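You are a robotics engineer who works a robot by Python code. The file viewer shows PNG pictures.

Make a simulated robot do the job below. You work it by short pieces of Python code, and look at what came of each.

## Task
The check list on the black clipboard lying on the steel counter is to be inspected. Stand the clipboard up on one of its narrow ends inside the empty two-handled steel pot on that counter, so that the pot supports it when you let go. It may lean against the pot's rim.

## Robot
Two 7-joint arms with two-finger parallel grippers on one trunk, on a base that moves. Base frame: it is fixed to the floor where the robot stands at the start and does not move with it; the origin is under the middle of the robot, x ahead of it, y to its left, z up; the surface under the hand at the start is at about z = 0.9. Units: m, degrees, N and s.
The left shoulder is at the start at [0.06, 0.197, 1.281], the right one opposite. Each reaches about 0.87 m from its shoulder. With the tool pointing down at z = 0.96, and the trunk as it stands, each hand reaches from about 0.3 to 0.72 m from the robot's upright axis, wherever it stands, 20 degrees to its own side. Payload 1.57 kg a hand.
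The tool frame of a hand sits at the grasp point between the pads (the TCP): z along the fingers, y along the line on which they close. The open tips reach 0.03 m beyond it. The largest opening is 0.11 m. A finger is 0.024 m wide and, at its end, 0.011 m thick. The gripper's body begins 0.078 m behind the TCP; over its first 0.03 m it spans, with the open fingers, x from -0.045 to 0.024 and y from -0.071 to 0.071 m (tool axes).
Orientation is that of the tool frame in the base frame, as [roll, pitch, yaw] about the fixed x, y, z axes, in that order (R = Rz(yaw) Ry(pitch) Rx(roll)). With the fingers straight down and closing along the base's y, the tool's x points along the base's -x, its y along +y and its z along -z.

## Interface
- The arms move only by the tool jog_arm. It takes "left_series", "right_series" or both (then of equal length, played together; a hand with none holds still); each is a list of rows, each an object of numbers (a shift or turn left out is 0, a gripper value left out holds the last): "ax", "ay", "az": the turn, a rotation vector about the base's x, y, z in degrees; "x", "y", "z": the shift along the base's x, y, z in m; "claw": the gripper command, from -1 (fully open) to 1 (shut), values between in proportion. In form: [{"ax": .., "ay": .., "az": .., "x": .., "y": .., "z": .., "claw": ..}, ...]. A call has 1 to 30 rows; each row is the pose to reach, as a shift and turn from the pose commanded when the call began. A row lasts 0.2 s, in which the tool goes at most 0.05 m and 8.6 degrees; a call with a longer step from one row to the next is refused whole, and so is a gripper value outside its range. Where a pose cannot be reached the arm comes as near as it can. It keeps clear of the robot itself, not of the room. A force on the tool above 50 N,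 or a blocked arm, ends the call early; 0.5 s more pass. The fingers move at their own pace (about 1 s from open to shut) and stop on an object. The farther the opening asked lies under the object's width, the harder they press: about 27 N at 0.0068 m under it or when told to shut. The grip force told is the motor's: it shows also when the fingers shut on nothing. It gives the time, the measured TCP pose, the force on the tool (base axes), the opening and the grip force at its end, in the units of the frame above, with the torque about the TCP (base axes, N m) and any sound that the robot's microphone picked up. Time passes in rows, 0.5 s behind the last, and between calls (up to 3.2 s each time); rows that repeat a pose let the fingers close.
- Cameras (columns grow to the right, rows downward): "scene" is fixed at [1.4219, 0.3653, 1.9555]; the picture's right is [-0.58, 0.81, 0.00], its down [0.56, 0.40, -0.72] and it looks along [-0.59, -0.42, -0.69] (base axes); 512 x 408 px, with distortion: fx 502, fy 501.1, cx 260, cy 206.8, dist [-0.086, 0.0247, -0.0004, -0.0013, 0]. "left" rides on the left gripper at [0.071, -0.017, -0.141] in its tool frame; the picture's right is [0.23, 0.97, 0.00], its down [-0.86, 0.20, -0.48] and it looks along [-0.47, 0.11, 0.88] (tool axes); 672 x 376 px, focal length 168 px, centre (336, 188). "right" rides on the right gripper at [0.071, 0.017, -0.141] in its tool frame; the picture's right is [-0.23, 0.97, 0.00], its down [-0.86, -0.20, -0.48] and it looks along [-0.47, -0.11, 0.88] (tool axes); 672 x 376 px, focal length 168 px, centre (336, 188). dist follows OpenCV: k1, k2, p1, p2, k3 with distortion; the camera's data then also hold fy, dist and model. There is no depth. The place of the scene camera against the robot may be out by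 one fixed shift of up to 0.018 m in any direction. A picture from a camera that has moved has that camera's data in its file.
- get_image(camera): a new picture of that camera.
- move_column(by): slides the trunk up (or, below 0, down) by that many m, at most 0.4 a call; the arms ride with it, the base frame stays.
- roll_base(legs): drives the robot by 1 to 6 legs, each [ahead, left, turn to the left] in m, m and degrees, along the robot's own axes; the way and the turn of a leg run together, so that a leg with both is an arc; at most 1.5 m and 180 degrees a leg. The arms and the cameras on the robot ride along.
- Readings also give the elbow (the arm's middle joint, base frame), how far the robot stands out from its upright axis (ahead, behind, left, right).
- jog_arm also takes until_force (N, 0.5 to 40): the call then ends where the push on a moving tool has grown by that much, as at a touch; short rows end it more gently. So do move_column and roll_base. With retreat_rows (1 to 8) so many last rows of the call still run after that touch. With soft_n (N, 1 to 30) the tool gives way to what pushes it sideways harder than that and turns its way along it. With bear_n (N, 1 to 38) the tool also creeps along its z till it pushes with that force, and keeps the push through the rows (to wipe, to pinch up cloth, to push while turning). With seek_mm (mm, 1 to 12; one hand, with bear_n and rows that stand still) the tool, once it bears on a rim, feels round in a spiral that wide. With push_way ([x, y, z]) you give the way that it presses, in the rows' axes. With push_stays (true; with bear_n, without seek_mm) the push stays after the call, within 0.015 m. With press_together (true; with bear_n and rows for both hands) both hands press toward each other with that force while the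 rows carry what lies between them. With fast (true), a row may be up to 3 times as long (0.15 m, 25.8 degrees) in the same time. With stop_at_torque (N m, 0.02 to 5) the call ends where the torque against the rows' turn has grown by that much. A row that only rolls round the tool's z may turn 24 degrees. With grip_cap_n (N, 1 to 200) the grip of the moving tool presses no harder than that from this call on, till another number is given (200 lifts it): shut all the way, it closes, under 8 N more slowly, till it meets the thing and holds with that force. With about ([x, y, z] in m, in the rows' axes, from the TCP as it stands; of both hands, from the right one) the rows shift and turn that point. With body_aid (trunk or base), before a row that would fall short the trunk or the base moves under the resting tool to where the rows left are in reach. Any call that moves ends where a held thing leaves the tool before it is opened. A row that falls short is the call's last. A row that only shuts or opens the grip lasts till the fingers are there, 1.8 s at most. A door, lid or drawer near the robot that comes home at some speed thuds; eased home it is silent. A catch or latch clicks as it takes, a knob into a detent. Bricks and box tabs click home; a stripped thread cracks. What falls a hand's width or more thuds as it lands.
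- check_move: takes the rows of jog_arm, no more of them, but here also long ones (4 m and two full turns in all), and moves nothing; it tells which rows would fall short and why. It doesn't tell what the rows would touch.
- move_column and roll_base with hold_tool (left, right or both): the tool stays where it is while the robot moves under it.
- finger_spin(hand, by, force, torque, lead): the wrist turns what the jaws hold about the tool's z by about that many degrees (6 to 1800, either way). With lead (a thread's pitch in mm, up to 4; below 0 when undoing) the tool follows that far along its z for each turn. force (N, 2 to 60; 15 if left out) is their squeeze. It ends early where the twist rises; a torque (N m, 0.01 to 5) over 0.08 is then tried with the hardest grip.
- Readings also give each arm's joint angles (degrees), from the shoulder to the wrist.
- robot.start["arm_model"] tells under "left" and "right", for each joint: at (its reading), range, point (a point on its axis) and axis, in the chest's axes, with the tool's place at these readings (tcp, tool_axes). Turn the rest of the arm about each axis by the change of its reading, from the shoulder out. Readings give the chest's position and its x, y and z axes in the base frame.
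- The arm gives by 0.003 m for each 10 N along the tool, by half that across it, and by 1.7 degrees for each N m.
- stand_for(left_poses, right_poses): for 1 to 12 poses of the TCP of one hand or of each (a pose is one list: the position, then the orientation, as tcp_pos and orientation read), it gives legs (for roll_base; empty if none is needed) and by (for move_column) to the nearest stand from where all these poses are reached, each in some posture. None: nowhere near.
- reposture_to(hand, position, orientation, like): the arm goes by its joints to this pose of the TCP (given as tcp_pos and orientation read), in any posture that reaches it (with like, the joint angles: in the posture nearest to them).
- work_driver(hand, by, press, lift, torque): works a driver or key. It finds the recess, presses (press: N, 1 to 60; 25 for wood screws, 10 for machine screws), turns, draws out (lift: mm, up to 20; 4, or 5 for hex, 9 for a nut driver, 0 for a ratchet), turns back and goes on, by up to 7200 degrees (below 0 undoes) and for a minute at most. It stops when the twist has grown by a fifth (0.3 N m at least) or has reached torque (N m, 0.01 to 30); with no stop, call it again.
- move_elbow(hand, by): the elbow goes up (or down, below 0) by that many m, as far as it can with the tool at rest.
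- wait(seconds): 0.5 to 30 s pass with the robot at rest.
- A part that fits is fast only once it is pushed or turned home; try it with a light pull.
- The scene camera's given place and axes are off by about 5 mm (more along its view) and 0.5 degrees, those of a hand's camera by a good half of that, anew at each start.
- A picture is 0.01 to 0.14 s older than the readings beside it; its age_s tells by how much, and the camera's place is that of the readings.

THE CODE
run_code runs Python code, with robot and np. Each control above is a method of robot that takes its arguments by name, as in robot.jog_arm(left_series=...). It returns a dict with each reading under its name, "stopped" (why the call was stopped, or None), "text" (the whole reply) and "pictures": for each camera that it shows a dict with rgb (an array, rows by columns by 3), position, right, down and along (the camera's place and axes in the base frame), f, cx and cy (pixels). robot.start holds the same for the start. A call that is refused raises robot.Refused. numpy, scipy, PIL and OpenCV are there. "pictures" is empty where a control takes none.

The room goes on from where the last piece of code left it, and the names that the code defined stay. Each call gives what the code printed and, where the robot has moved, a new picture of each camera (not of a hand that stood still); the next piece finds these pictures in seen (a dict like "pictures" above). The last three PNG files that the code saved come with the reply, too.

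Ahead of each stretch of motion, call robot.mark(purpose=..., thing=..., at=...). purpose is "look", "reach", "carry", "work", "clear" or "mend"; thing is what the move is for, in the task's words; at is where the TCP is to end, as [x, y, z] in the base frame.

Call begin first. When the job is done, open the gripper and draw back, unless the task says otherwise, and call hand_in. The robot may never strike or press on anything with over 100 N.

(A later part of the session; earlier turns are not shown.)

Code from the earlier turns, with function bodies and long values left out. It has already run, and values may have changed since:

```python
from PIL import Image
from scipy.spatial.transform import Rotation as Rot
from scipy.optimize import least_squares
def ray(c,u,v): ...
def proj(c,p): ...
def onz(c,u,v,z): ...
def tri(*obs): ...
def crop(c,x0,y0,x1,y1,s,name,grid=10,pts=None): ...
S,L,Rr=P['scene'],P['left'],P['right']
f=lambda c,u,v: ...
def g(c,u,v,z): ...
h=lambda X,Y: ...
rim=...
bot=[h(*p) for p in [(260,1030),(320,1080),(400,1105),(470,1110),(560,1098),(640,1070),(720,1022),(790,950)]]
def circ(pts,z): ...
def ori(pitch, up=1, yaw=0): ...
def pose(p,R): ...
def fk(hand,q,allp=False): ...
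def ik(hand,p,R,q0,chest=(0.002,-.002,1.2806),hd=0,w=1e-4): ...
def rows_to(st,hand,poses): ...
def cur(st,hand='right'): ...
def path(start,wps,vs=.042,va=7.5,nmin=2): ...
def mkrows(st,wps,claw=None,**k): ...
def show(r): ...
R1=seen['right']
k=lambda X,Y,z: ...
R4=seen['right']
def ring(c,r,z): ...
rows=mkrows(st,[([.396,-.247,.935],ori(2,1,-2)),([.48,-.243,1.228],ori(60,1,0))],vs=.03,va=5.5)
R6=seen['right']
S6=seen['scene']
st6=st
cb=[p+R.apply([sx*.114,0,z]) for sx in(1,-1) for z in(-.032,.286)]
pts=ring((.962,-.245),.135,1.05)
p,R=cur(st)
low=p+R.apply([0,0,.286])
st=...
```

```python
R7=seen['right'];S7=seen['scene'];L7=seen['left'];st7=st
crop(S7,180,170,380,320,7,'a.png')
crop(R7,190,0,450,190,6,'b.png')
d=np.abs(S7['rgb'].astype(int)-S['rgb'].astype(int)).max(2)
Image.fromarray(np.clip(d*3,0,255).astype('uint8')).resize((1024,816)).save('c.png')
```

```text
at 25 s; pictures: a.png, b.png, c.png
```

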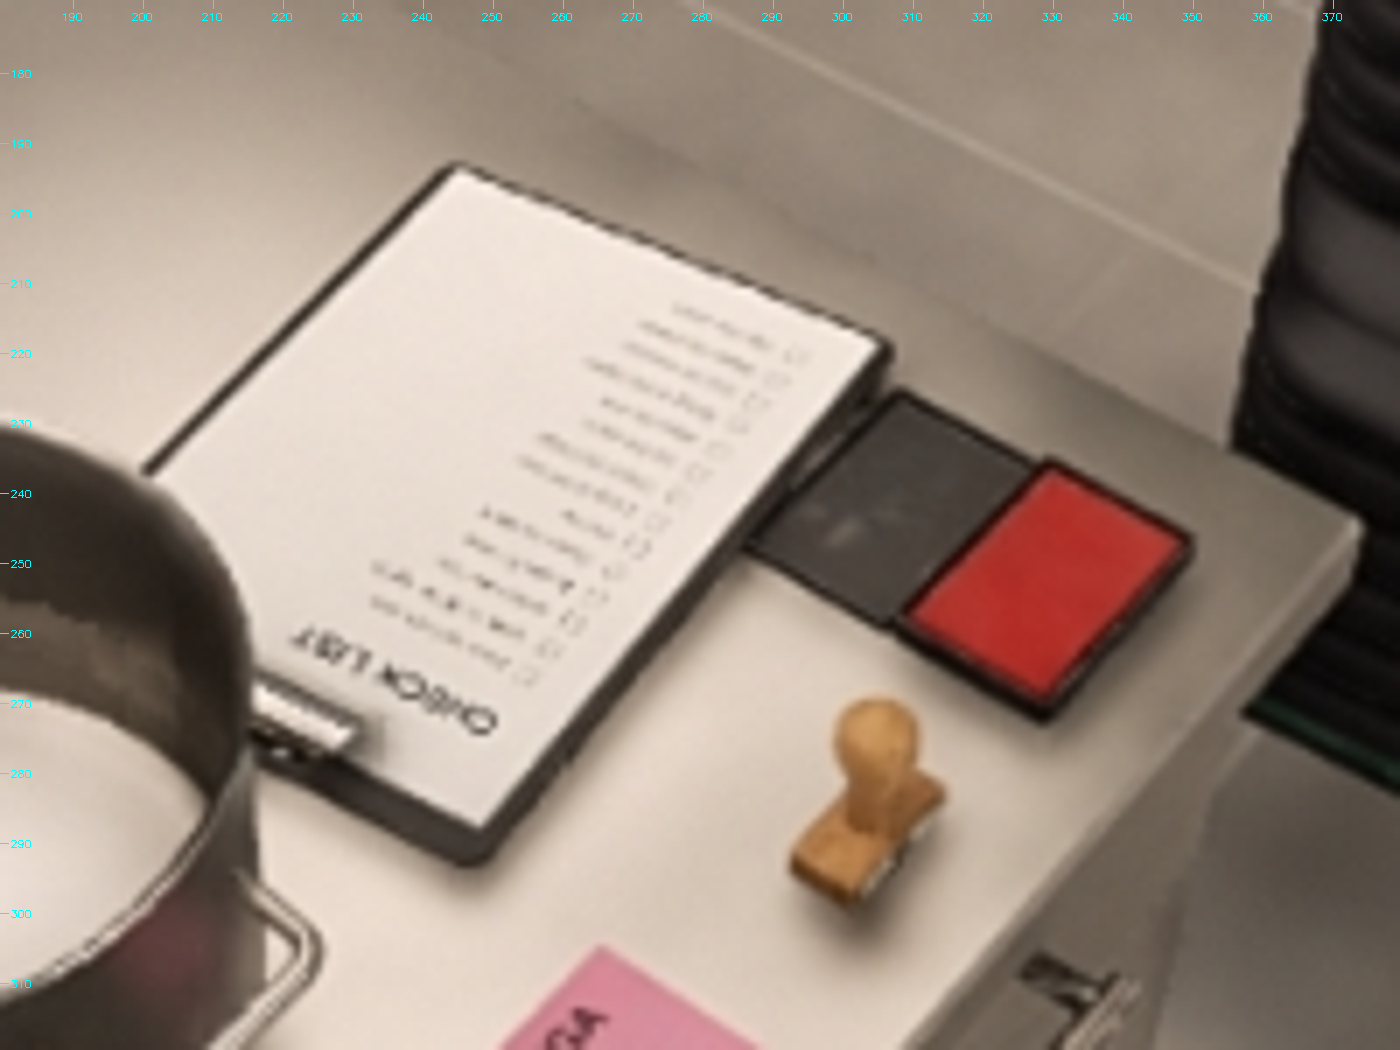

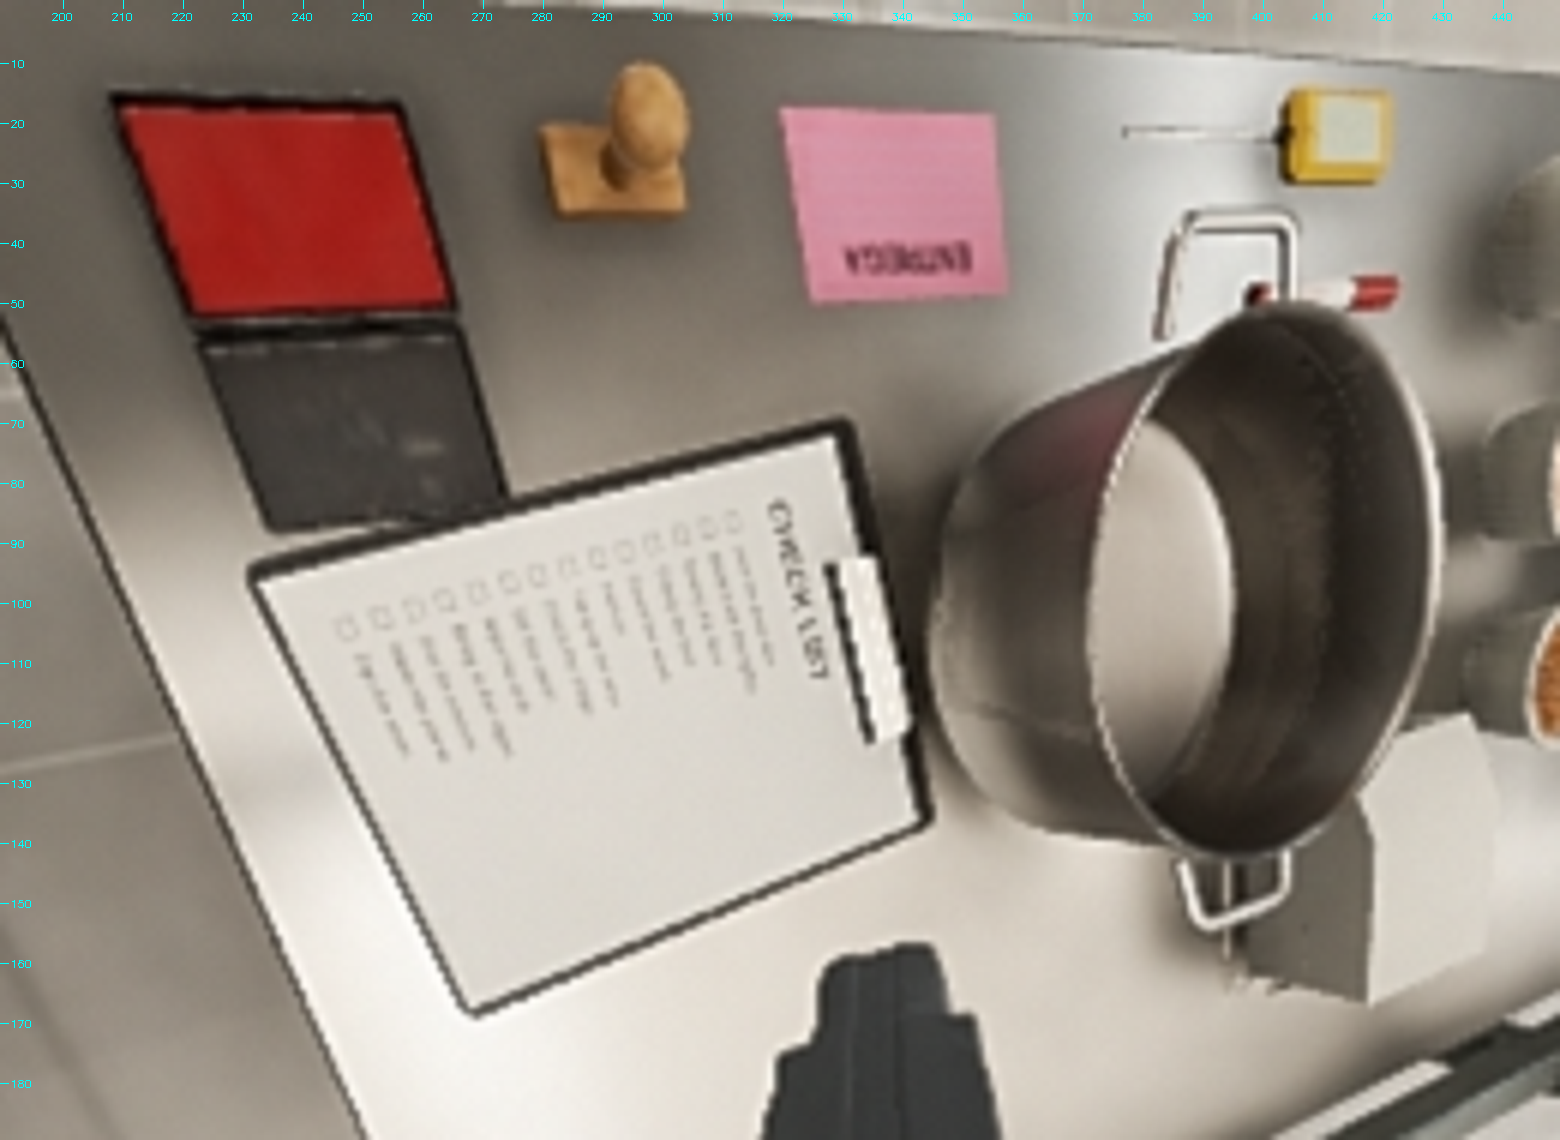

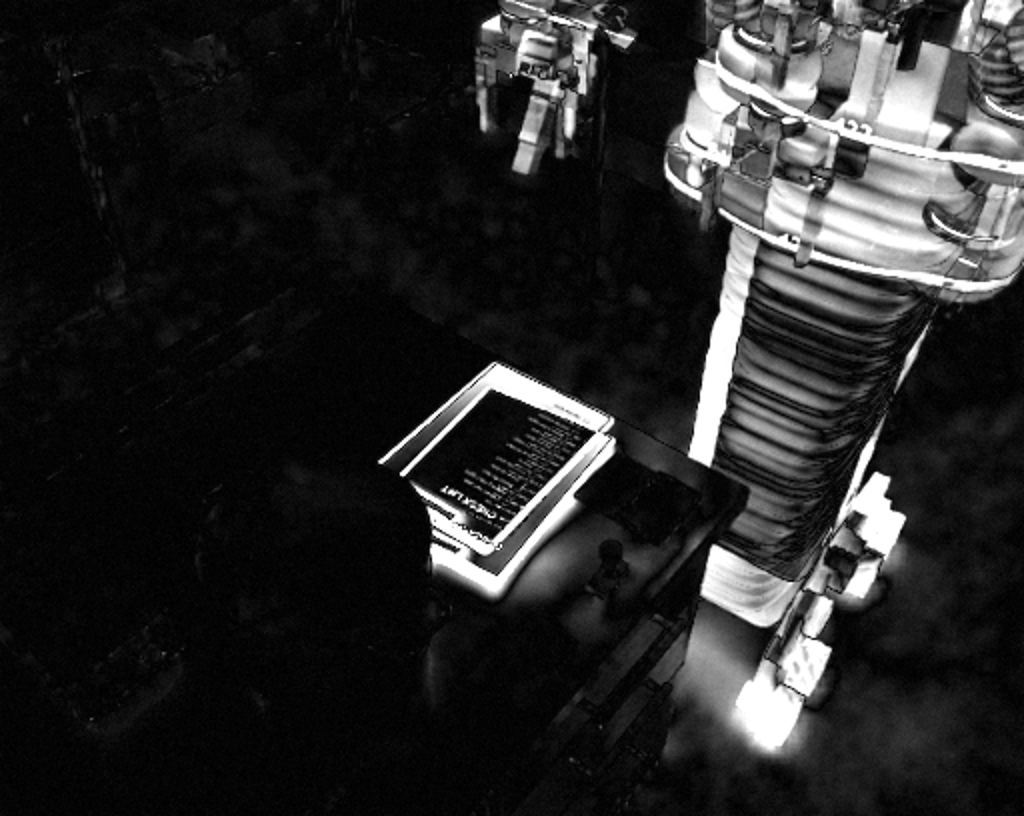

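```python
def px(x0,y0,s): return lambda X,Y:np.array([x0+(X+.5)/s-.5,y0+(Y+.5)/s-.5])
s7=px(180,170,7);r7=px(190,0,6);s0=px(80,170,6);r6=px(270,0,6);r1=px(170,0,3);s6=px(190,60,6);r4=px(280,30,7);r0=px(315,95,8)
def adj(c,x):
    A=np.stack([c['right'],c['down'],c['along']],1); B=A@Rot.from_rotvec(x[3:]).as_matrix()
    d=dict(c); d['position']=np.array(c['position'])+A@x[:3]; d['right'],d['down'],d['along']=B.T; return d
cams=dict(S=S,R0=Rr,R1=R1,R4=R4,R6=R6,R7=R7)
free={'pnr':[('S',s0(1115,809)),('R7',r7(811,304)),('R6',r6(576,186))],'pnl':[('S',s0(1260,906)),('R7',r7(779,106))],'pfl':[('S',s0(1063,1122)),('R7',r7(994,116))],'pfr':[('S',s0(914,1015)),('R7',r7(1008,293)),('R6',r6(781,183))],
'rnr':[('S',s7(1053,470)),('R7',r7(194,315)),('R0',r0(980,294))],'rnl':[('S',s7(1183,541)),('R7',r7(121,106)),('R0',r0(1153,269))],'rfl':[('S',s7(1042,702)),('R7',r7(394,114)),('R0',r0(1114,513))],'rfr':[('S',s7(908,617)),('R7',r7(450,303)),('R0',r0(959,532))]}
pc=dict(nl=[0,.105,0],nr=[0,-.105,0],fl=[.297,.105,0],fr=[.297,-.105,0])
bobs={0:[('S','nr',s0(1012,71)),('S','nl',s0(1354,236)),('S','fl',s0(988,614)),('R1','nl',r1(133,241)),('R1','fr',r1(973,612)),('R0','nl',r0(664,196)),('R0','nr',r0(128,316))],
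6:[('S','nr',s6(337,156)),('S','nl',s6(751,301)),('S','fl',s6(545,952)),('S','fr',s6(166,776)),('R6','nl',r6(170,119)),('R6','fl',r6(341,440))],
7:[('S','nr',s7(457,170)),('S','nl',s7(884,345)),('S','fl',s7(480,828)),('R7','nl',r7(254,584)),('R7','nr',r7(474,1013)),('R7','fr',r7(922,820)),('R7','fl',r7(836,434))]}
rims={'S':rim,'R6':[r6(*p) for p in [(921,630),(935,500),(975,370),(1040,250),(1110,185),(1170,170),(1240,205),(1283,300),(1294,420),(1275,560),(1220,690),(1150,790),(1050,851),(980,826),(935,745)]],
'R7':[r7(*p) for p in [(1085,630),(1100,490),(1160,370),(1230,310),(1290,299),(1370,335),(1425,440),(1445,550),(1425,680),(1375,775),(1300,840),(1230,857),(1150,825),(1102,740)]]}
bots={'S':bot,'R1':[r1(*p) for p in [(1420,140),(1350,250),(1305,370),(1303,440)]]}
x0=np.r_[np.zeros(12),[.965,-.24,.137,1.05,.13,1,1],[.456,-.247,.904,0,0,-.04],[.464,-.243,1.254,0,1.047,0],[.5,-.22,.904,0,0,.08],np.concatenate([tri(*[(cams[c],*u) for c,u in o])[0] for o in free.values()])]
p6,T6=cur(st6)
def res(x,v=False):
    C={k:adj(c,x[:6] if k=='S' else x[6:12]) for k,c in cams.items()}; r=[]
    r+=list(x[:3]/.012)+list(x[3:6]/.009)+list(x[6:9]/.003)+list(x[9:12]/.007)+[(x[17]-1)/.02,(x[18]-1)/.02]
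    for i,(b,o) in enumerate(bobs.items()):
        y=x[19+6*i:25+6*i]
        for c,n,u in o: r+=list((proj(C[c],y[:3]+Rot.from_rotvec(y[3:]).apply(np.array(pc[n])*[x[17],x[18],1]))[0]-u)/.5)
        if b==0: r+=[(y[2]-.9045)/.001,y[3]/.001,y[4]/.001]
        if b==6: r+=[(T6.inv().apply(y[:3]-p6)[1]-.002)/.001]
    for i,(n,o) in enumerate(free.items()):
        y=x[37+3*i:40+3*i]
        for c,u in o: r+=list((proj(C[c],y)[0]-u)/.5)
        if n[0]=='p': r.append((y[2]-.9005)/.001)
    for sx,u in((-1,s6(469,346)),(1,s6(519,364))): r+=list((proj(C['S'],p6+T6.apply([sx*.012,.013,.03]))[0]-u)/.5)
    for c,o in rims.items():
        for u in o: r.append((np.linalg.norm(onz(C[c],*u,x[15])[:2]-x[12:14])-x[14])/.002)
    for c,o in bots.items():
        for u in o: r.append((np.linalg.norm(onz(C[c],*u,.902)[:2]-x[12:14])-x[16])/.003)
    return np.array(r)
sol=least_squares(res,x0,loss='soft_l1',x_scale=.01,diff_step=None); X=sol.x
print('rms',np.sqrt(np.mean(res(X)**2)),np.abs(res(X)).max())
print('S',X[:3],np.degrees(X[3:6]));print('R',X[6:9],np.degrees(X[9:12]));print('pot',X[12:17],'scale',X[17:19])
for i in range(3): print(X[19+6*i:22+6*i],Rot.from_rotvec(X[22+6*i:25+6*i]).as_euler('xyz',degrees=True))
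print('in hand',T6.inv().apply(X[25:28]-p6))
print(X[37:].reshape(-1,3))
cS=lambda c:adj(c,X[:6]); cR=lambda c:adj(c,X[6:12])
print('lid',tri((cS(S7),*s7(900,386)),(cR(R7),*r7(268,533))),onz(cS(S),*s0(1238,466),.906))
print('edge',[onz(cR(R7),*r7(*p),.9) for p in [(3,320),(175,730),(365,1137)]])
```

```text
rms 0.7519971984237587 3.80965359214519
S [0.0042 0.0008 0.0267] [ 0.0918  0.2484 -0.2555]
R [0.0007 0.0039 0.0043] [-0.4588 -0.038  -0.796 ]
pot [ 0.9583 -0.2385  0.1325  1.0567  0.1243] scale [0.9977 1.0021]
[ 0.4548 -0.2536  0.9029] [ 0.0081  0.0125 -0.4037]
[ 0.4661 -0.2487  1.2528] [ 2.7363 60.3427  2.892 ]
[ 0.502  -0.2276  0.9069] [ 1.7737 -0.6327  2.8663]
in hand [-0.0054  0.0025 -0.0267]
[[ 0.8015 -0.0495  0.9004]
 [ 0.8056  0.0265  0.9004]
 [ 0.9314  0.0183  0.9006]
 [ 0.927  -0.0565  0.9002]
 [ 0.517  -0.0299  0.9102]
 [ 0.522   0.0317  0.9127]
 [ 0.6212  0.0271  0.9106]
 [ 0.6169 -0.0355  0.9121]]
lid (array([ 0.5097, -0.1049,  0.9072]), [0.0002, 0.0002]) [ 0.6178 -0.1098  0.906 ]
edge [array([ 0.4526, -0.022 ,  0.9   ]), array([ 0.4397, -0.1694,  0.9   ]), array([ 0.4301, -0.3785,  0.9   ])]
at 25 s; pictures: none, as the robot has not moved
```

```python
def tipP(x,y,z,pitch):
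    R=ori(pitch); return (np.array([x,y,z])-R.apply([0,-.011,.03]),R)
for dz in (0,-.06,-.12,-.16):
  for pitch in (65,55,45):
    o=np.array([0,0,-dz])
    ps=[tipP(.617,-.222,.93,pitch),tipP(.617,-.222,.90,pitch),tipP(.46,-.245,.90,pitch),tipP(.44,-.245,.96,pitch),(np.array([.30,-.245,.96]),ori(20)),(np.array([.295,-.245,.903]),ori(0)),(np.array([.39,-.245,.903]),ori(0))]
    print(dz,pitch,robot.check_move(right_series=rows_to(st,'right',[(p+o,R) for p,R in ps]))['text'])
```

```text
0 65 right hand would fall short: row 1, 2 (row 1: the arm is stretched; short by 0.02 m and 0.0 degrees; the last pose is in reach with the trunk moved by -0.05 m; with body_aid the robot looks for a place from which the rows are in reach)
0 55 every row is in reach
0 45 right hand would fall short: row 7 (row 7: the arm would meet the robot's body; short by 0.023 m and 0.0 degrees; the last pose is in reach with the trunk moved by -0.05 m; with body_aid the robot looks for a place from which the rows are in reach)
-0.06 65 every row is in reach
-0.06 55 every row is in reach
-0.06 45 every row is in reach
-0.12 65 every row is in reach
-0.12 55 every row is in reach
-0.12 45 every row is in reach
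-0.16 65 every row is in reach
-0.16 55 every row is in reach
-0.16 45 every row is in reach
at 25 s; pictures: scene
```

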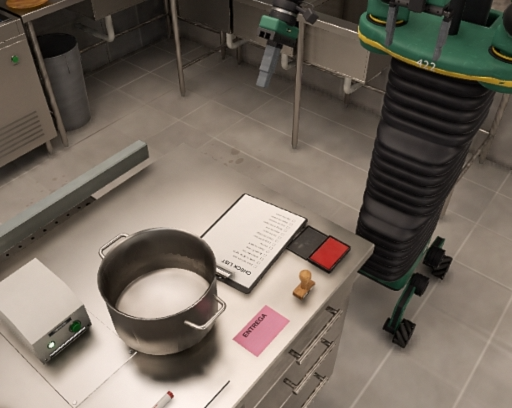

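```python
pT,RT=tipP(.617,-.222,.922,64)
robot.mark(purpose='mend',thing='black clipboard',at=[float(pT[0]),float(pT[1]),float(pT[2]-.014)])
st=robot.move_column(by=-.12); print(st['stopped'],st['right_tcp_pos'])
rows=mkrows(st,[(pT,RT)],claw=1)
c=robot.check_move(right_series=rows)['text'];print(len(rows),c)
if c.startswith('every'):
    st=robot.jog_arm(right_series=rows); print(st['stopped'],st['right_tcp_pos'],st['right_force'],pT)
    if st['stopped'] is None:
        st=robot.jog_arm(right_series=[dict(z=-.004*i) for i in range(1,8)],until_force=3); show(st)
```

```text
None [0.5375, -0.2421, 1.23]
8 every row is in reach
None [0.6159, -0.221, 0.9518] [-0.2, 0.4, -0.3] [ 0.6137 -0.222   0.9538]
stopped stopped in row 5 (right hand): the force on the tool changed by as much as was asked; the commanded pose now lies on the row's line, as far along as the tool got
clock: 30.9
right_tcp_pos: [0.6147, -0.2237, 0.9409]
right_orientation: [154.1, -0.2, 90.0]
right_force: [0.2, -0.7, -0.7]
right_moment: [-0.02, 0.04, -0.01]
right_width: 0.0
right_grip_force: 21.2
right_joint angles: [-5.5, 80.3, -20.5, 45.1, 33.9, 32.5, 71.3]
right_elbow: [0.2302, -0.1802, 1.2994]
right joints allow a turn about the tool's z of: [110.0, -280.0]
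trunk travel left (down, up): [-0.776, 0.214]
robot x, y, heading: [-0.1442, 0.0018, 0.1]
stands out: [0.779, 0.324, 0.299, 0.299]
chest position: [-0.1371, -0.0008, 1.2799]
chest axes: [[1.0, -0.001, -0.0029], [0.001, 1.0, 0.0005], [0.0029, -0.0005, 1.0]]
stopped in row 5 (right hand): the force on the tool changed by as much as was asked; the commanded pose now lies on the row's line, as far along as the tool got
at 31 s; pictures: scene, right, left
```

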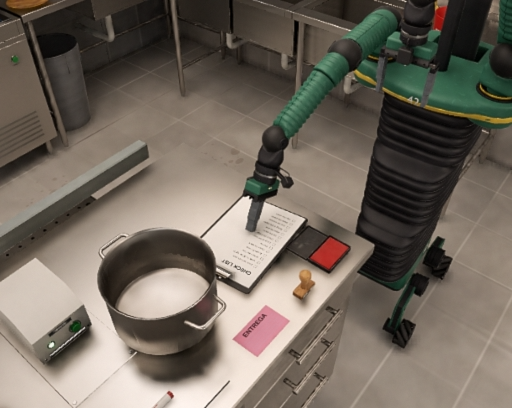

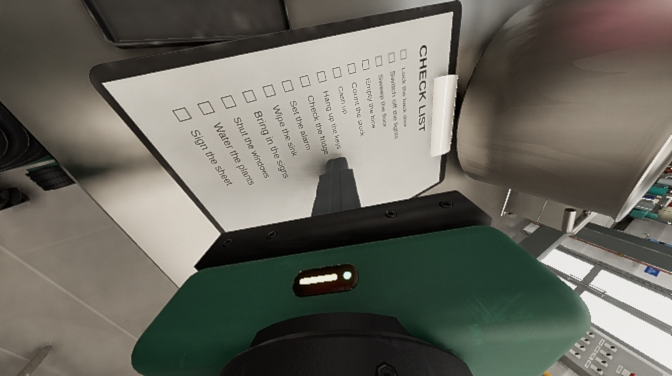

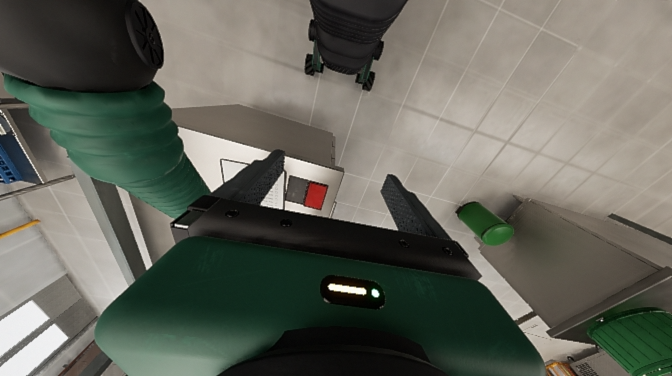

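```python
R8=seen['right']
robot.mark(purpose='mend',thing='black clipboard',at=[.459,-.242,.937])
way=[(0,0),(0,0),(0,-.003),(-.001,-.007),(-.003,-.011),(-.007,-.014),(-.014,-.016),(-.025,-.017)]+[(-x,-.018) for x in (.038,.052,.066,.08,.094,.108,.122,.136,.148,.156)]
st=robot.jog_arm(right_series=[dict(x=x,y=y) for x,y in way],bear_n=8,push_way=[0,0,-1]); show(st)
```

```text
stopped None
clock: 34.9
right_tcp_pos: [0.4609, -0.2421, 0.9353]
right_orientation: [153.6, 0.0, 90.0]
right_force: [1.9, -0.4, 7.0]
right_moment: [-0.03, -0.06, 0.01]
right_width: 0.0
right_grip_force: 21.2
right_joint angles: [11.3, 56.3, 7.1, 100.5, 34.2, -3.6, 46.6]
right_elbow: [0.1925, -0.2469, 1.4236]
right joints allow a turn about the tool's z of: [230.0, -350.0]
trunk travel left (down, up): [-0.776, 0.214]
robot x, y, heading: [-0.1442, 0.0018, 0.1]
stands out: [0.623, 0.324, 0.299, 0.301]
chest position: [-0.1386, -0.0016, 1.2795]
chest axes: [[1.0, -0.0009, -0.0016], [0.0009, 1.0, 0.0004], [0.0016, -0.0005, 1.0]]
at 35 s; pictures: scene, right
```

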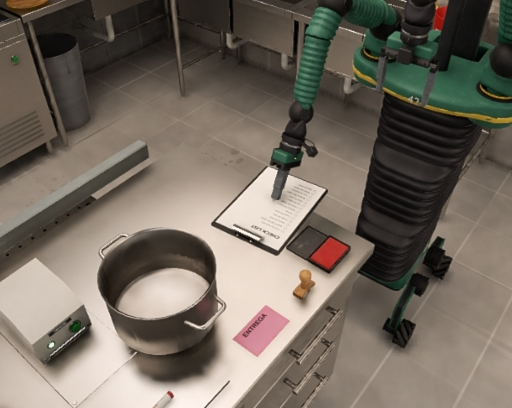

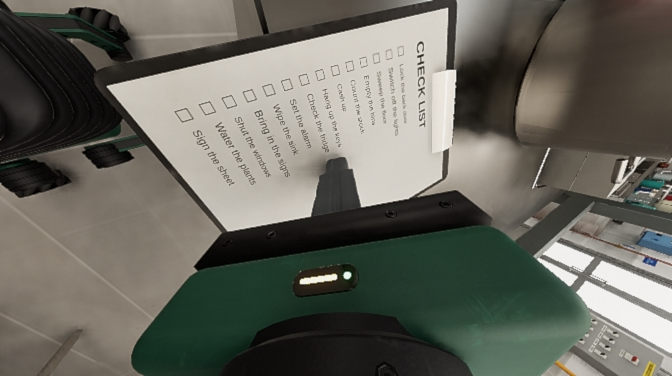

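```python
R9=seen['right'];S9=seen['scene']
crop(S9,195,150,375,290,7,'a.png')
crop(R9,80,0,480,250,4,'b.png',grid=20)
```

```text
at 35 s; pictures: a.png, b.png
```

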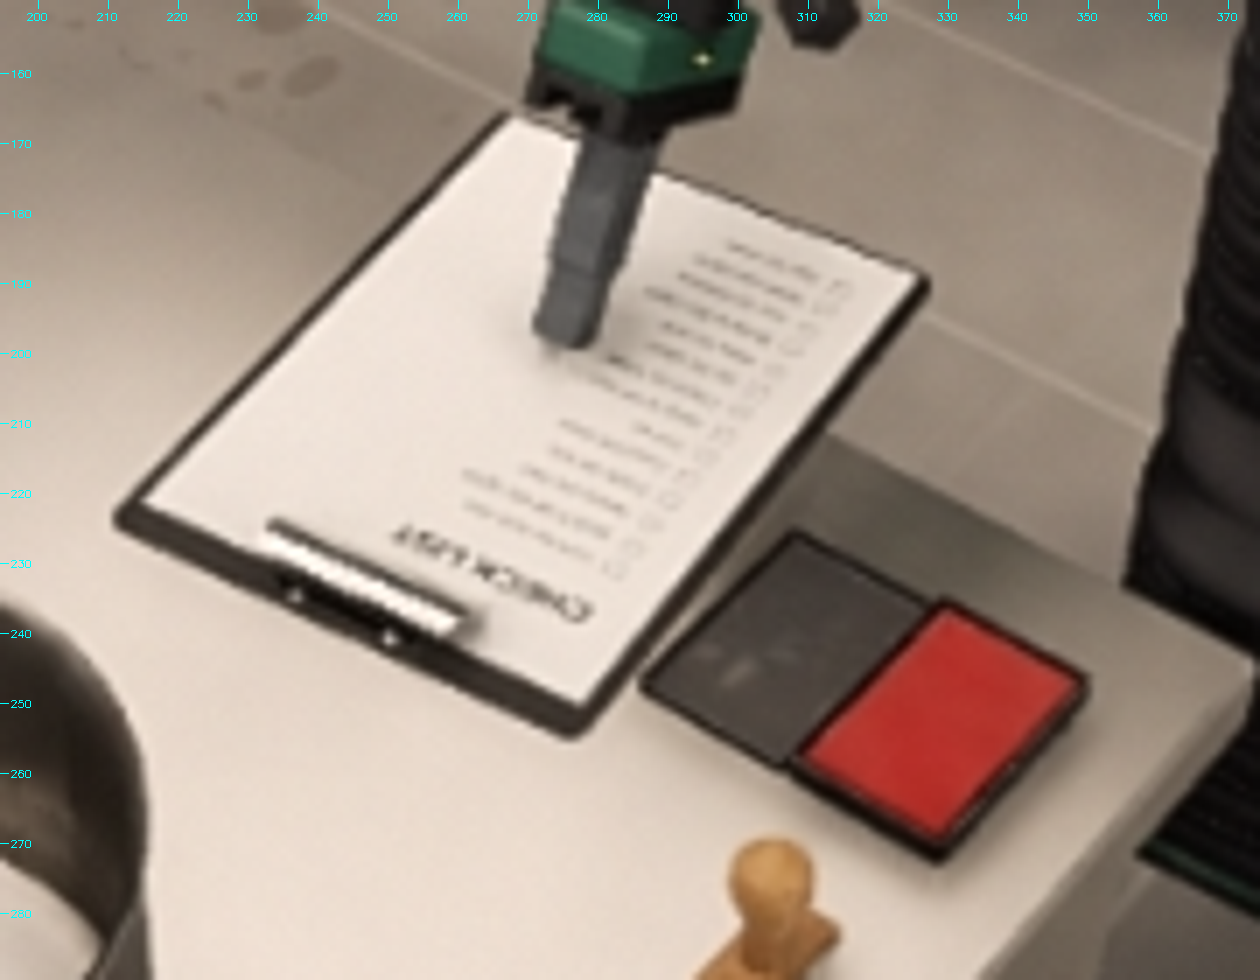

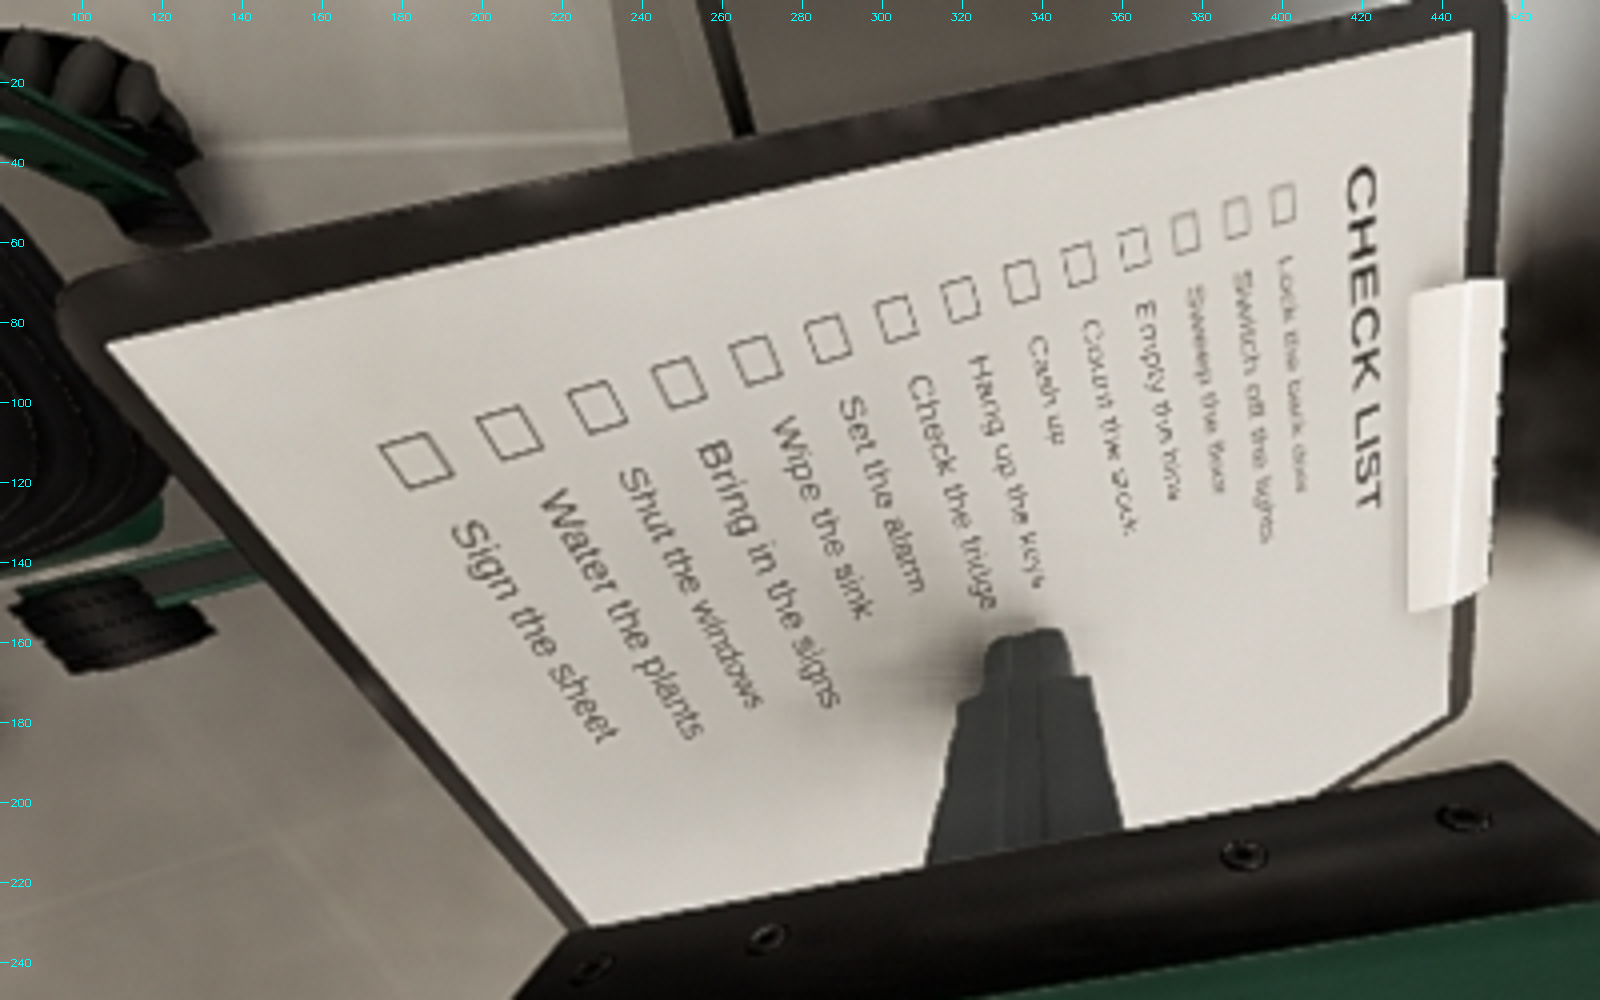

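```python
s9=px(195,150,7);r9=px(80,0,4)
a=[onz(cS(S9),*s9(*u),.9035) for u in [(513,116),(919,276),(580,707),(139,499)]];print(a)
b=[onz(cR(R9),*r9(*u),.9035) for u in [(590,927),(106,346),(1473,30),(1449,710)]];print(b)
for v in (a[2]-a[1],a[3]-a[0],b[2]-b[1]): print(np.degrees(np.arctan2(v[1],v[0])))
print('edge',onz(cR(R9),*r9(753,130),.9),'outer',onz(cR(R9),*r9(753,134),.9035),onz(cR(R9),*r9(1503,150),.9035),onz(cR(R9),*r9(260,580),.9035))
```

```text
[array([ 0.3572, -0.3519,  0.9035]), array([ 0.343 , -0.1431,  0.9035]), array([ 0.6395, -0.123 ,  0.9035]), array([ 0.652 , -0.334 ,  0.9035])]
[array([ 0.3503, -0.2652,  0.9035]), array([ 0.3427, -0.1424,  0.9035]), array([ 0.6368, -0.1227,  0.9035]), array([ 0.6528, -0.3303,  0.9035])]
3.876750140426487
3.4871267943304587
3.834120954976227
edge [ 0.4467 -0.1254  0.9   ] outer [ 0.4458 -0.127   0.9035] [ 0.6532 -0.1488  0.9035] [ 0.34   -0.1772  0.9035]
at 35 s; pictures: none, as the robot has not moved
```

```python
G=ori(0,1,3.7)
wps=[([.455,-.242,.962],ori(62)),([.38,-.246,.975],ori(44,1,1)),([.305,-.25,.962],ori(22,1,2.5)),([.298,-.2505,.903],G)]
rows=mkrows(st,wps)
for i,r in enumerate(rows): r['claw']=1 if i<3 else .15
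c=robot.check_move(right_series=rows+rows_to(st,'right',[([.396,-.2442,.902],G)]))['text'];print(len(rows),c)
if c.startswith('every'):
    robot.mark(purpose='mend',thing='black clipboard',at=[.298,-.2505,.903])
    st=robot.jog_arm(right_series=rows); show(st)
```

```text
10 every row is in reach
stopped None
clock: 37.4
right_tcp_pos: [0.2956, -0.2487, 0.8998]
right_orientation: [90.4, -0.3, 93.7]
right_force: [-0.1, 0.1, 0.8]
right_moment: [0.0, -0.01, 0.01]
right_width: 0.0467
right_grip_force: 0.1
right_joint angles: [53.5, 105.5, 11.6, 111.8, -59.9, -99.3, 52.1]
right_elbow: [0.0998, -0.4249, 1.1631]
right joints allow a turn about the tool's z of: [130.0, -230.0]
trunk travel left (down, up): [-0.776, 0.214]
robot x, y, heading: [-0.1442, 0.0018, 0.1]
stands out: [0.5, 0.325, 0.299, 0.508]
chest position: [-0.138, -0.0034, 1.2807]
chest axes: [[1.0, -0.001, -0.0016], [0.001, 1.0, 0.0015], [0.0016, -0.0015, 1.0]]
at 37 s; pictures: scene, right
```

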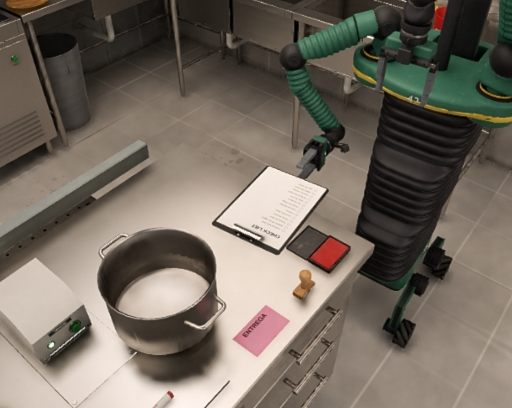

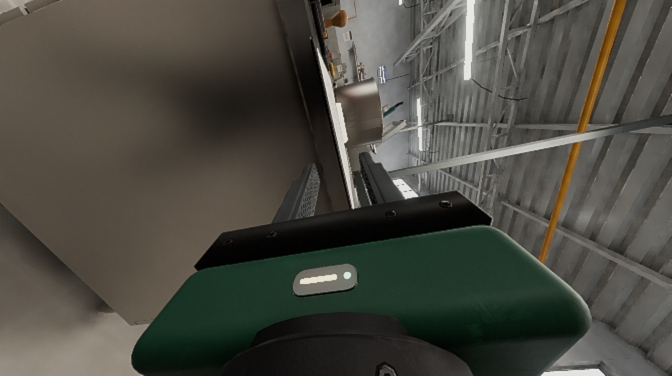

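```python
tg=np.array([.395,-.2442,.902])
robot.mark(purpose='mend',thing='black clipboard',at=tg.tolist())
d=tg-cur(st)[0]
rows=[dict(x=d[0]*s,y=d[1]*s,z=d[2]*s,ay=-.4*s,claw=c) for s,c in [(.15,.15),(.45,.15),(.75,.2),(.93,.4),(1,.5),(1,1)]]
st=robot.jog_arm(right_series=rows,grip_cap_n=200); show(st)
```

```text
stopped None
clock: 39.3
right_tcp_pos: [0.3968, -0.2458, 0.9037]
right_orientation: [90.2, 0.0, 93.9]
right_force: [0.0, -0.6, -0.3]
right_moment: [-0.02, 0.03, 0.0]
right_width: 0.004
right_grip_force: 26.7
right_joint angles: [48.0, 103.0, 22.3, 102.0, -51.3, -87.4, 56.7]
right_elbow: [0.129, -0.4073, 1.1786]
right joints allow a turn about the tool's z of: [130.0, -300.0]
trunk travel left (down, up): [-0.776, 0.214]
robot x, y, heading: [-0.1442, 0.0018, 0.1]
stands out: [0.568, 0.325, 0.299, 0.489]
chest position: [-0.1375, -0.0021, 1.2803]
chest axes: [[1.0, -0.0009, -0.0022], [0.0009, 1.0, 0.0014], [0.0022, -0.0014, 1.0]]
at 39 s; pictures: scene, right
```

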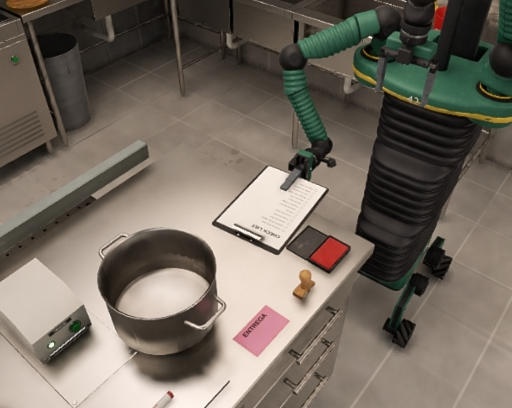

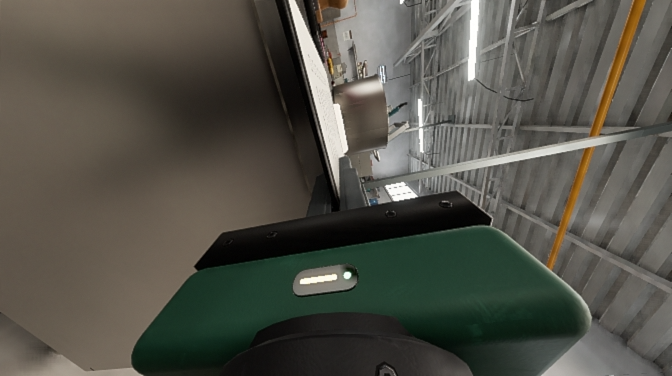

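```python
R10=seen['right'];Lg=.264
wps=[([.40,-.2455,.935],ori(2,1,3.7)),([.59,-.239,1.15],ori(52,1,0))]
rows=mkrows(st,wps,vs=.028,va=5)
c=robot.check_move(right_series=rows)['text'];print(len(rows),c)
print(np.array([(p+R.apply([0,0,Lg]))[[0,2]] for p,R in path(cur(st),wps,vs=.028,va=5)]).T)
if c.startswith('every'):
    robot.mark(purpose='carry',thing='black clipboard',at=[.59,-.239,1.15])
    st=robot.jog_arm(right_series=rows); show(st)
```

```text
13 every row is in reach
[[0.6611 0.6644 0.6683 0.6731 0.6788 0.6853 0.6928 0.7012 0.7106 0.7211
  0.7327 0.7456 0.7525]
 [0.9129 0.9265 0.9286 0.9305 0.9323 0.9339 0.9354 0.9368 0.9382 0.9394
  0.9405 0.9415 0.942 ]]
stopped None
clock: 42.8
right_tcp_pos: [0.5876, -0.2377, 1.1475]
right_orientation: [141.4, -0.1, 89.8]
right_force: [-0.5, -0.5, -2.5]
right_moment: [0.01, 0.17, -0.02]
right_width: 0.004
right_grip_force: 26.6
right_joint angles: [-9.2, 44.9, -21.0, 81.0, 44.5, 21.8, 52.6]
right_elbow: [0.1633, -0.1714, 1.4777]
right joints allow a turn about the tool's z of: [130.0, -300.0]
trunk travel left (down, up): [-0.776, 0.214]
robot x, y, heading: [-0.1442, 0.0018, 0.2]
stands out: [0.758, 0.324, 0.299, 0.299]
chest position: [-0.1374, -0.0002, 1.2807]
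chest axes: [[1.0, -0.0008, -0.0028], [0.0008, 1.0, 0.0007], [0.0028, -0.0007, 1.0]]
at 43 s; pictures: scene, right
```

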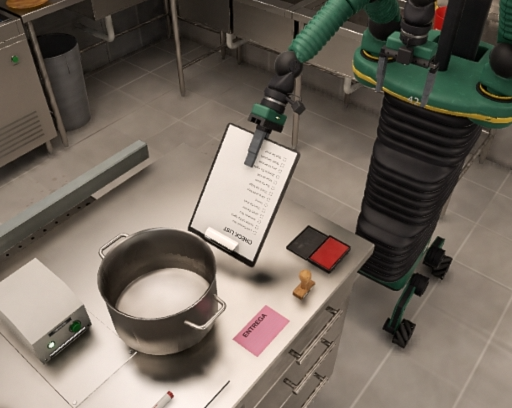

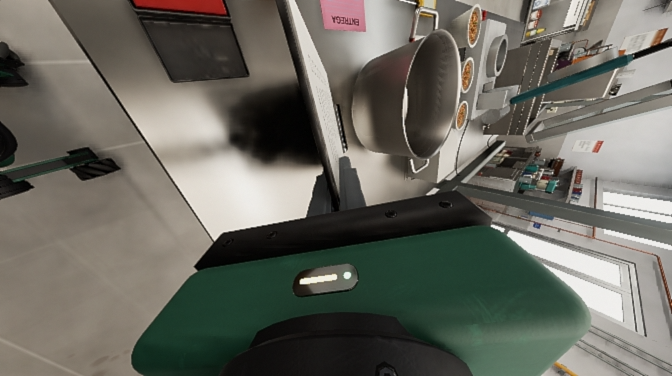

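```python
R11=seen['right'];S11=seen['scene'];st11=st
robot.mark(purpose='carry',thing='black clipboard',at=[.588,-.238,1.148])
st=robot.roll_base(legs=[[.255,0,0]],hold_tool='right'); show(st)
R12=robot.get_image(camera='right')['pictures']['right']
Image.fromarray(np.hstack([c['rgb'][0:220,260:380] for c in (R10,R11,R12)])).resize((1440,880),Image.BICUBIC).save('a.png')
```

```text
stopped None
clock: 48.7
right_tcp_pos: [0.5871, -0.2375, 1.1471]
right_orientation: [141.5, -0.1, 89.8]
right_force: [-0.1, 0.4, -2.4]
right_moment: [-0.02, 0.19, -0.04]
right_width: 0.004
right_grip_force: 27.4
right_joint angles: [63.4, 12.2, 58.0, 142.1, 31.9, -8.4, 47.4]
right_elbow: [0.2393, -0.2578, 1.583]
trunk travel left (down, up): [-0.776, 0.214]
robot x, y, heading: [0.1156, -0.0027, 0.0]
stands out: [0.502, 0.323, 0.299, 0.317]
chest position: [0.1173, -0.0013, 1.2804]
chest axes: [[1.0, -0.001, -0.0017], [0.001, 1.0, 0.001], [0.0017, -0.001, 1.0]]
at 49 s; pictures: scene, left, a.png
```

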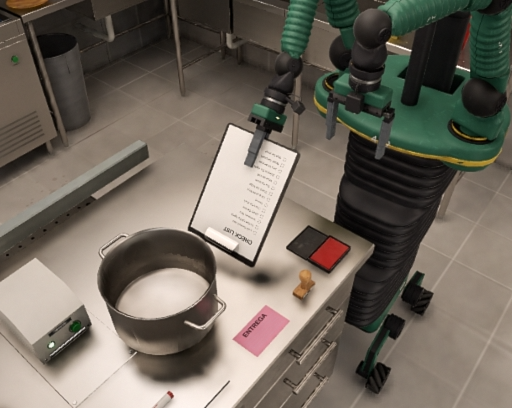

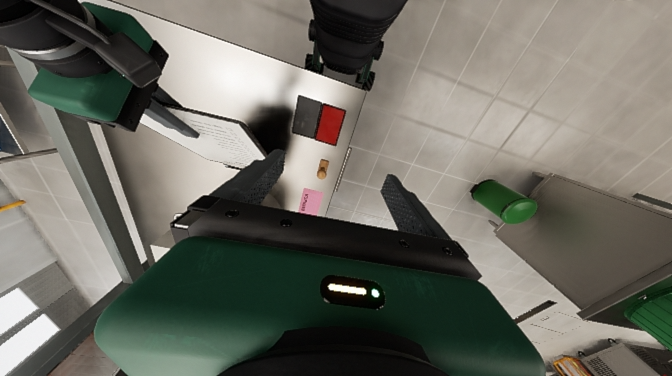

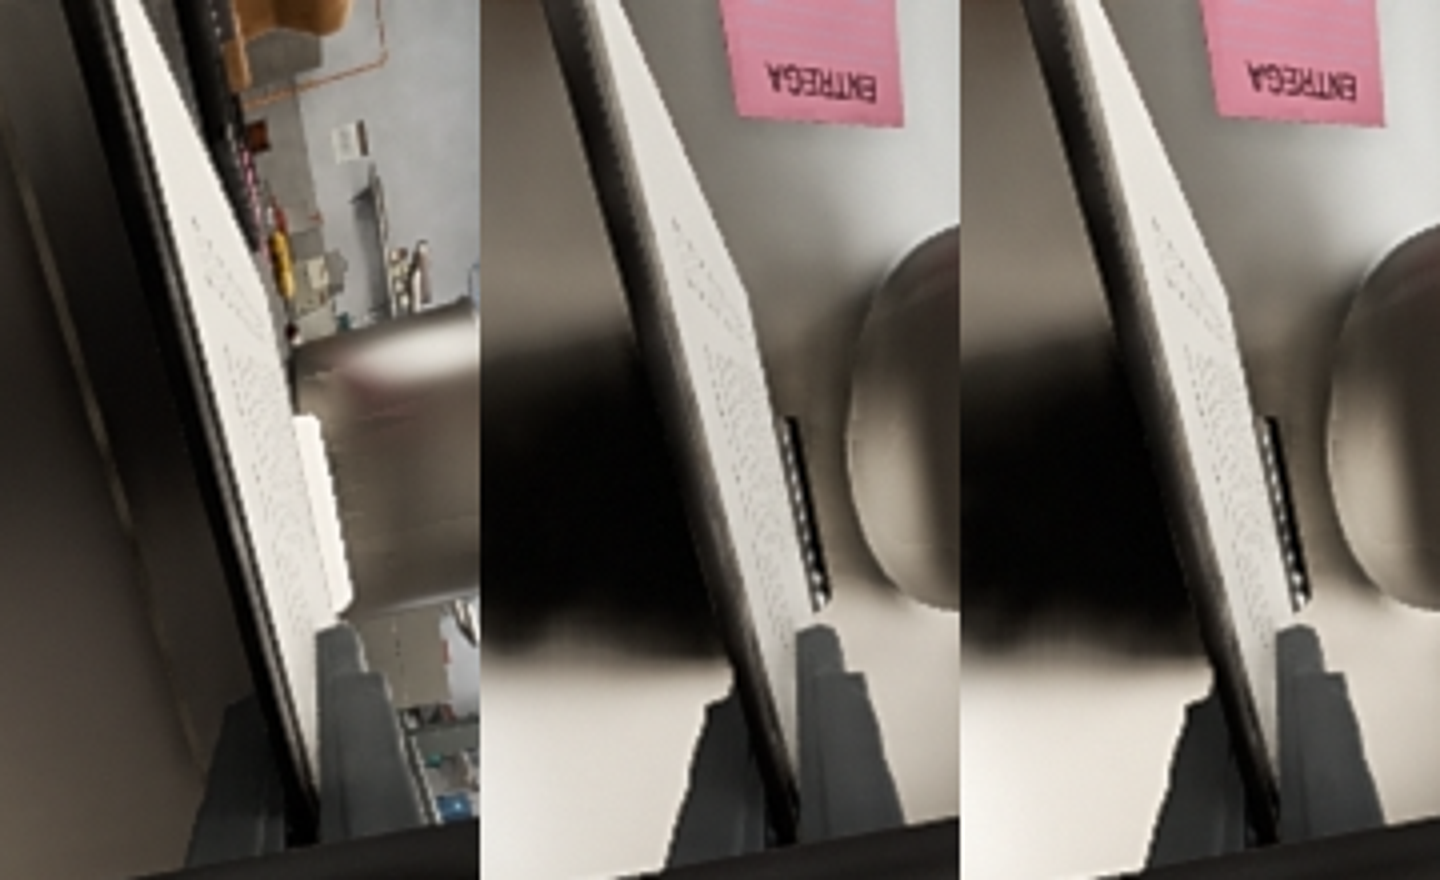

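```python
def bp(bx,bz,lean,y=-.2385,yaw=0):
    R=ori(90-lean,1,yaw); return (np.array([bx,y,bz])-R.apply([0,0,Lg]),R)
wps=[bp(.775,1.06,36),bp(.84,1.10,34),bp(.958,1.082,30)]
rows=mkrows(st,wps,vs=.028,va=5)
c=robot.check_move(right_series=rows+rows_to(st,'right',[bp(.963,1.0,26),bp(.968,.95,23),bp(.97,.90,21)]))['text'];print(len(rows),c)
if c.startswith('every'):
    robot.mark(purpose='carry',thing='black clipboard',at=bp(.97,.905,21)[0].tolist())
    st=robot.jog_arm(right_series=rows); show(st)
```

```text
14 every row is in reach
stopped None
clock: 53.6
right_tcp_pos: [0.8263, -0.2388, 1.3109]
right_orientation: [149.8, -0.1, 89.9]
right_force: [0.5, -0.7, -3.4]
right_moment: [-0.01, 0.16, 0.03]
right_width: 0.004
right_grip_force: 27.3
right_joint angles: [26.3, 43.1, 46.3, 56.7, -35.9, 60.7, 102.4]
right_elbow: [0.3904, -0.2769, 1.4902]
right joints allow a turn about the tool's z of: [80.0, -280.0]
trunk travel left (down, up): [-0.776, 0.214]
robot x, y, heading: [0.1155, -0.0027, 0.0]
stands out: [0.738, 0.323, 0.299, 0.348]
chest position: [0.118, -0.0015, 1.2803]
chest axes: [[1.0, -0.001, -0.0031], [0.001, 1.0, 0.001], [0.0031, -0.001, 1.0]]
at 54 s; pictures: scene, right
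```

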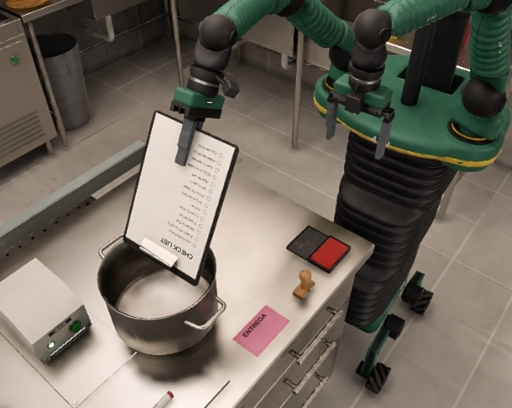

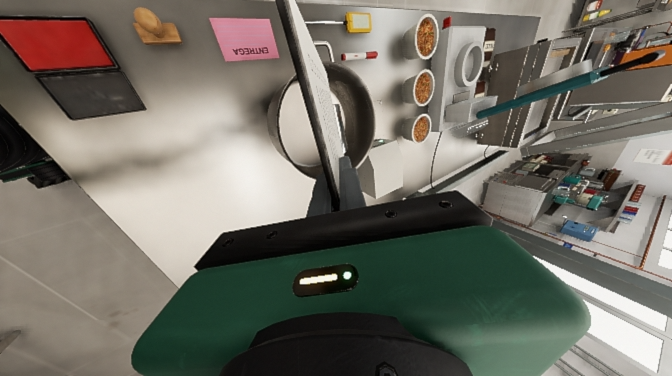

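```python
R13=seen['right'];S13=seen['scene']
p,R=cur(st)
cb=[p+R.apply([sx*.1145,0,z]) for sx in(1,-1) for z in(-.052,.1,.2,Lg)]+[p+R.apply([sx*.105,.002,z]) for sx in(1,-1) for z in(-.047,.25)]
pts=ring(X[12:14],X[14],X[15])+ring(X[12:14],.124,.905)
crop(cR(R13),250,45,400,195,8,'a.png',pts=pts+cb)
crop(cS(S13),85,100,255,330,6,'b.png',pts=pts+cb)
```

```text
at 54 s; pictures: a.png, b.png
```

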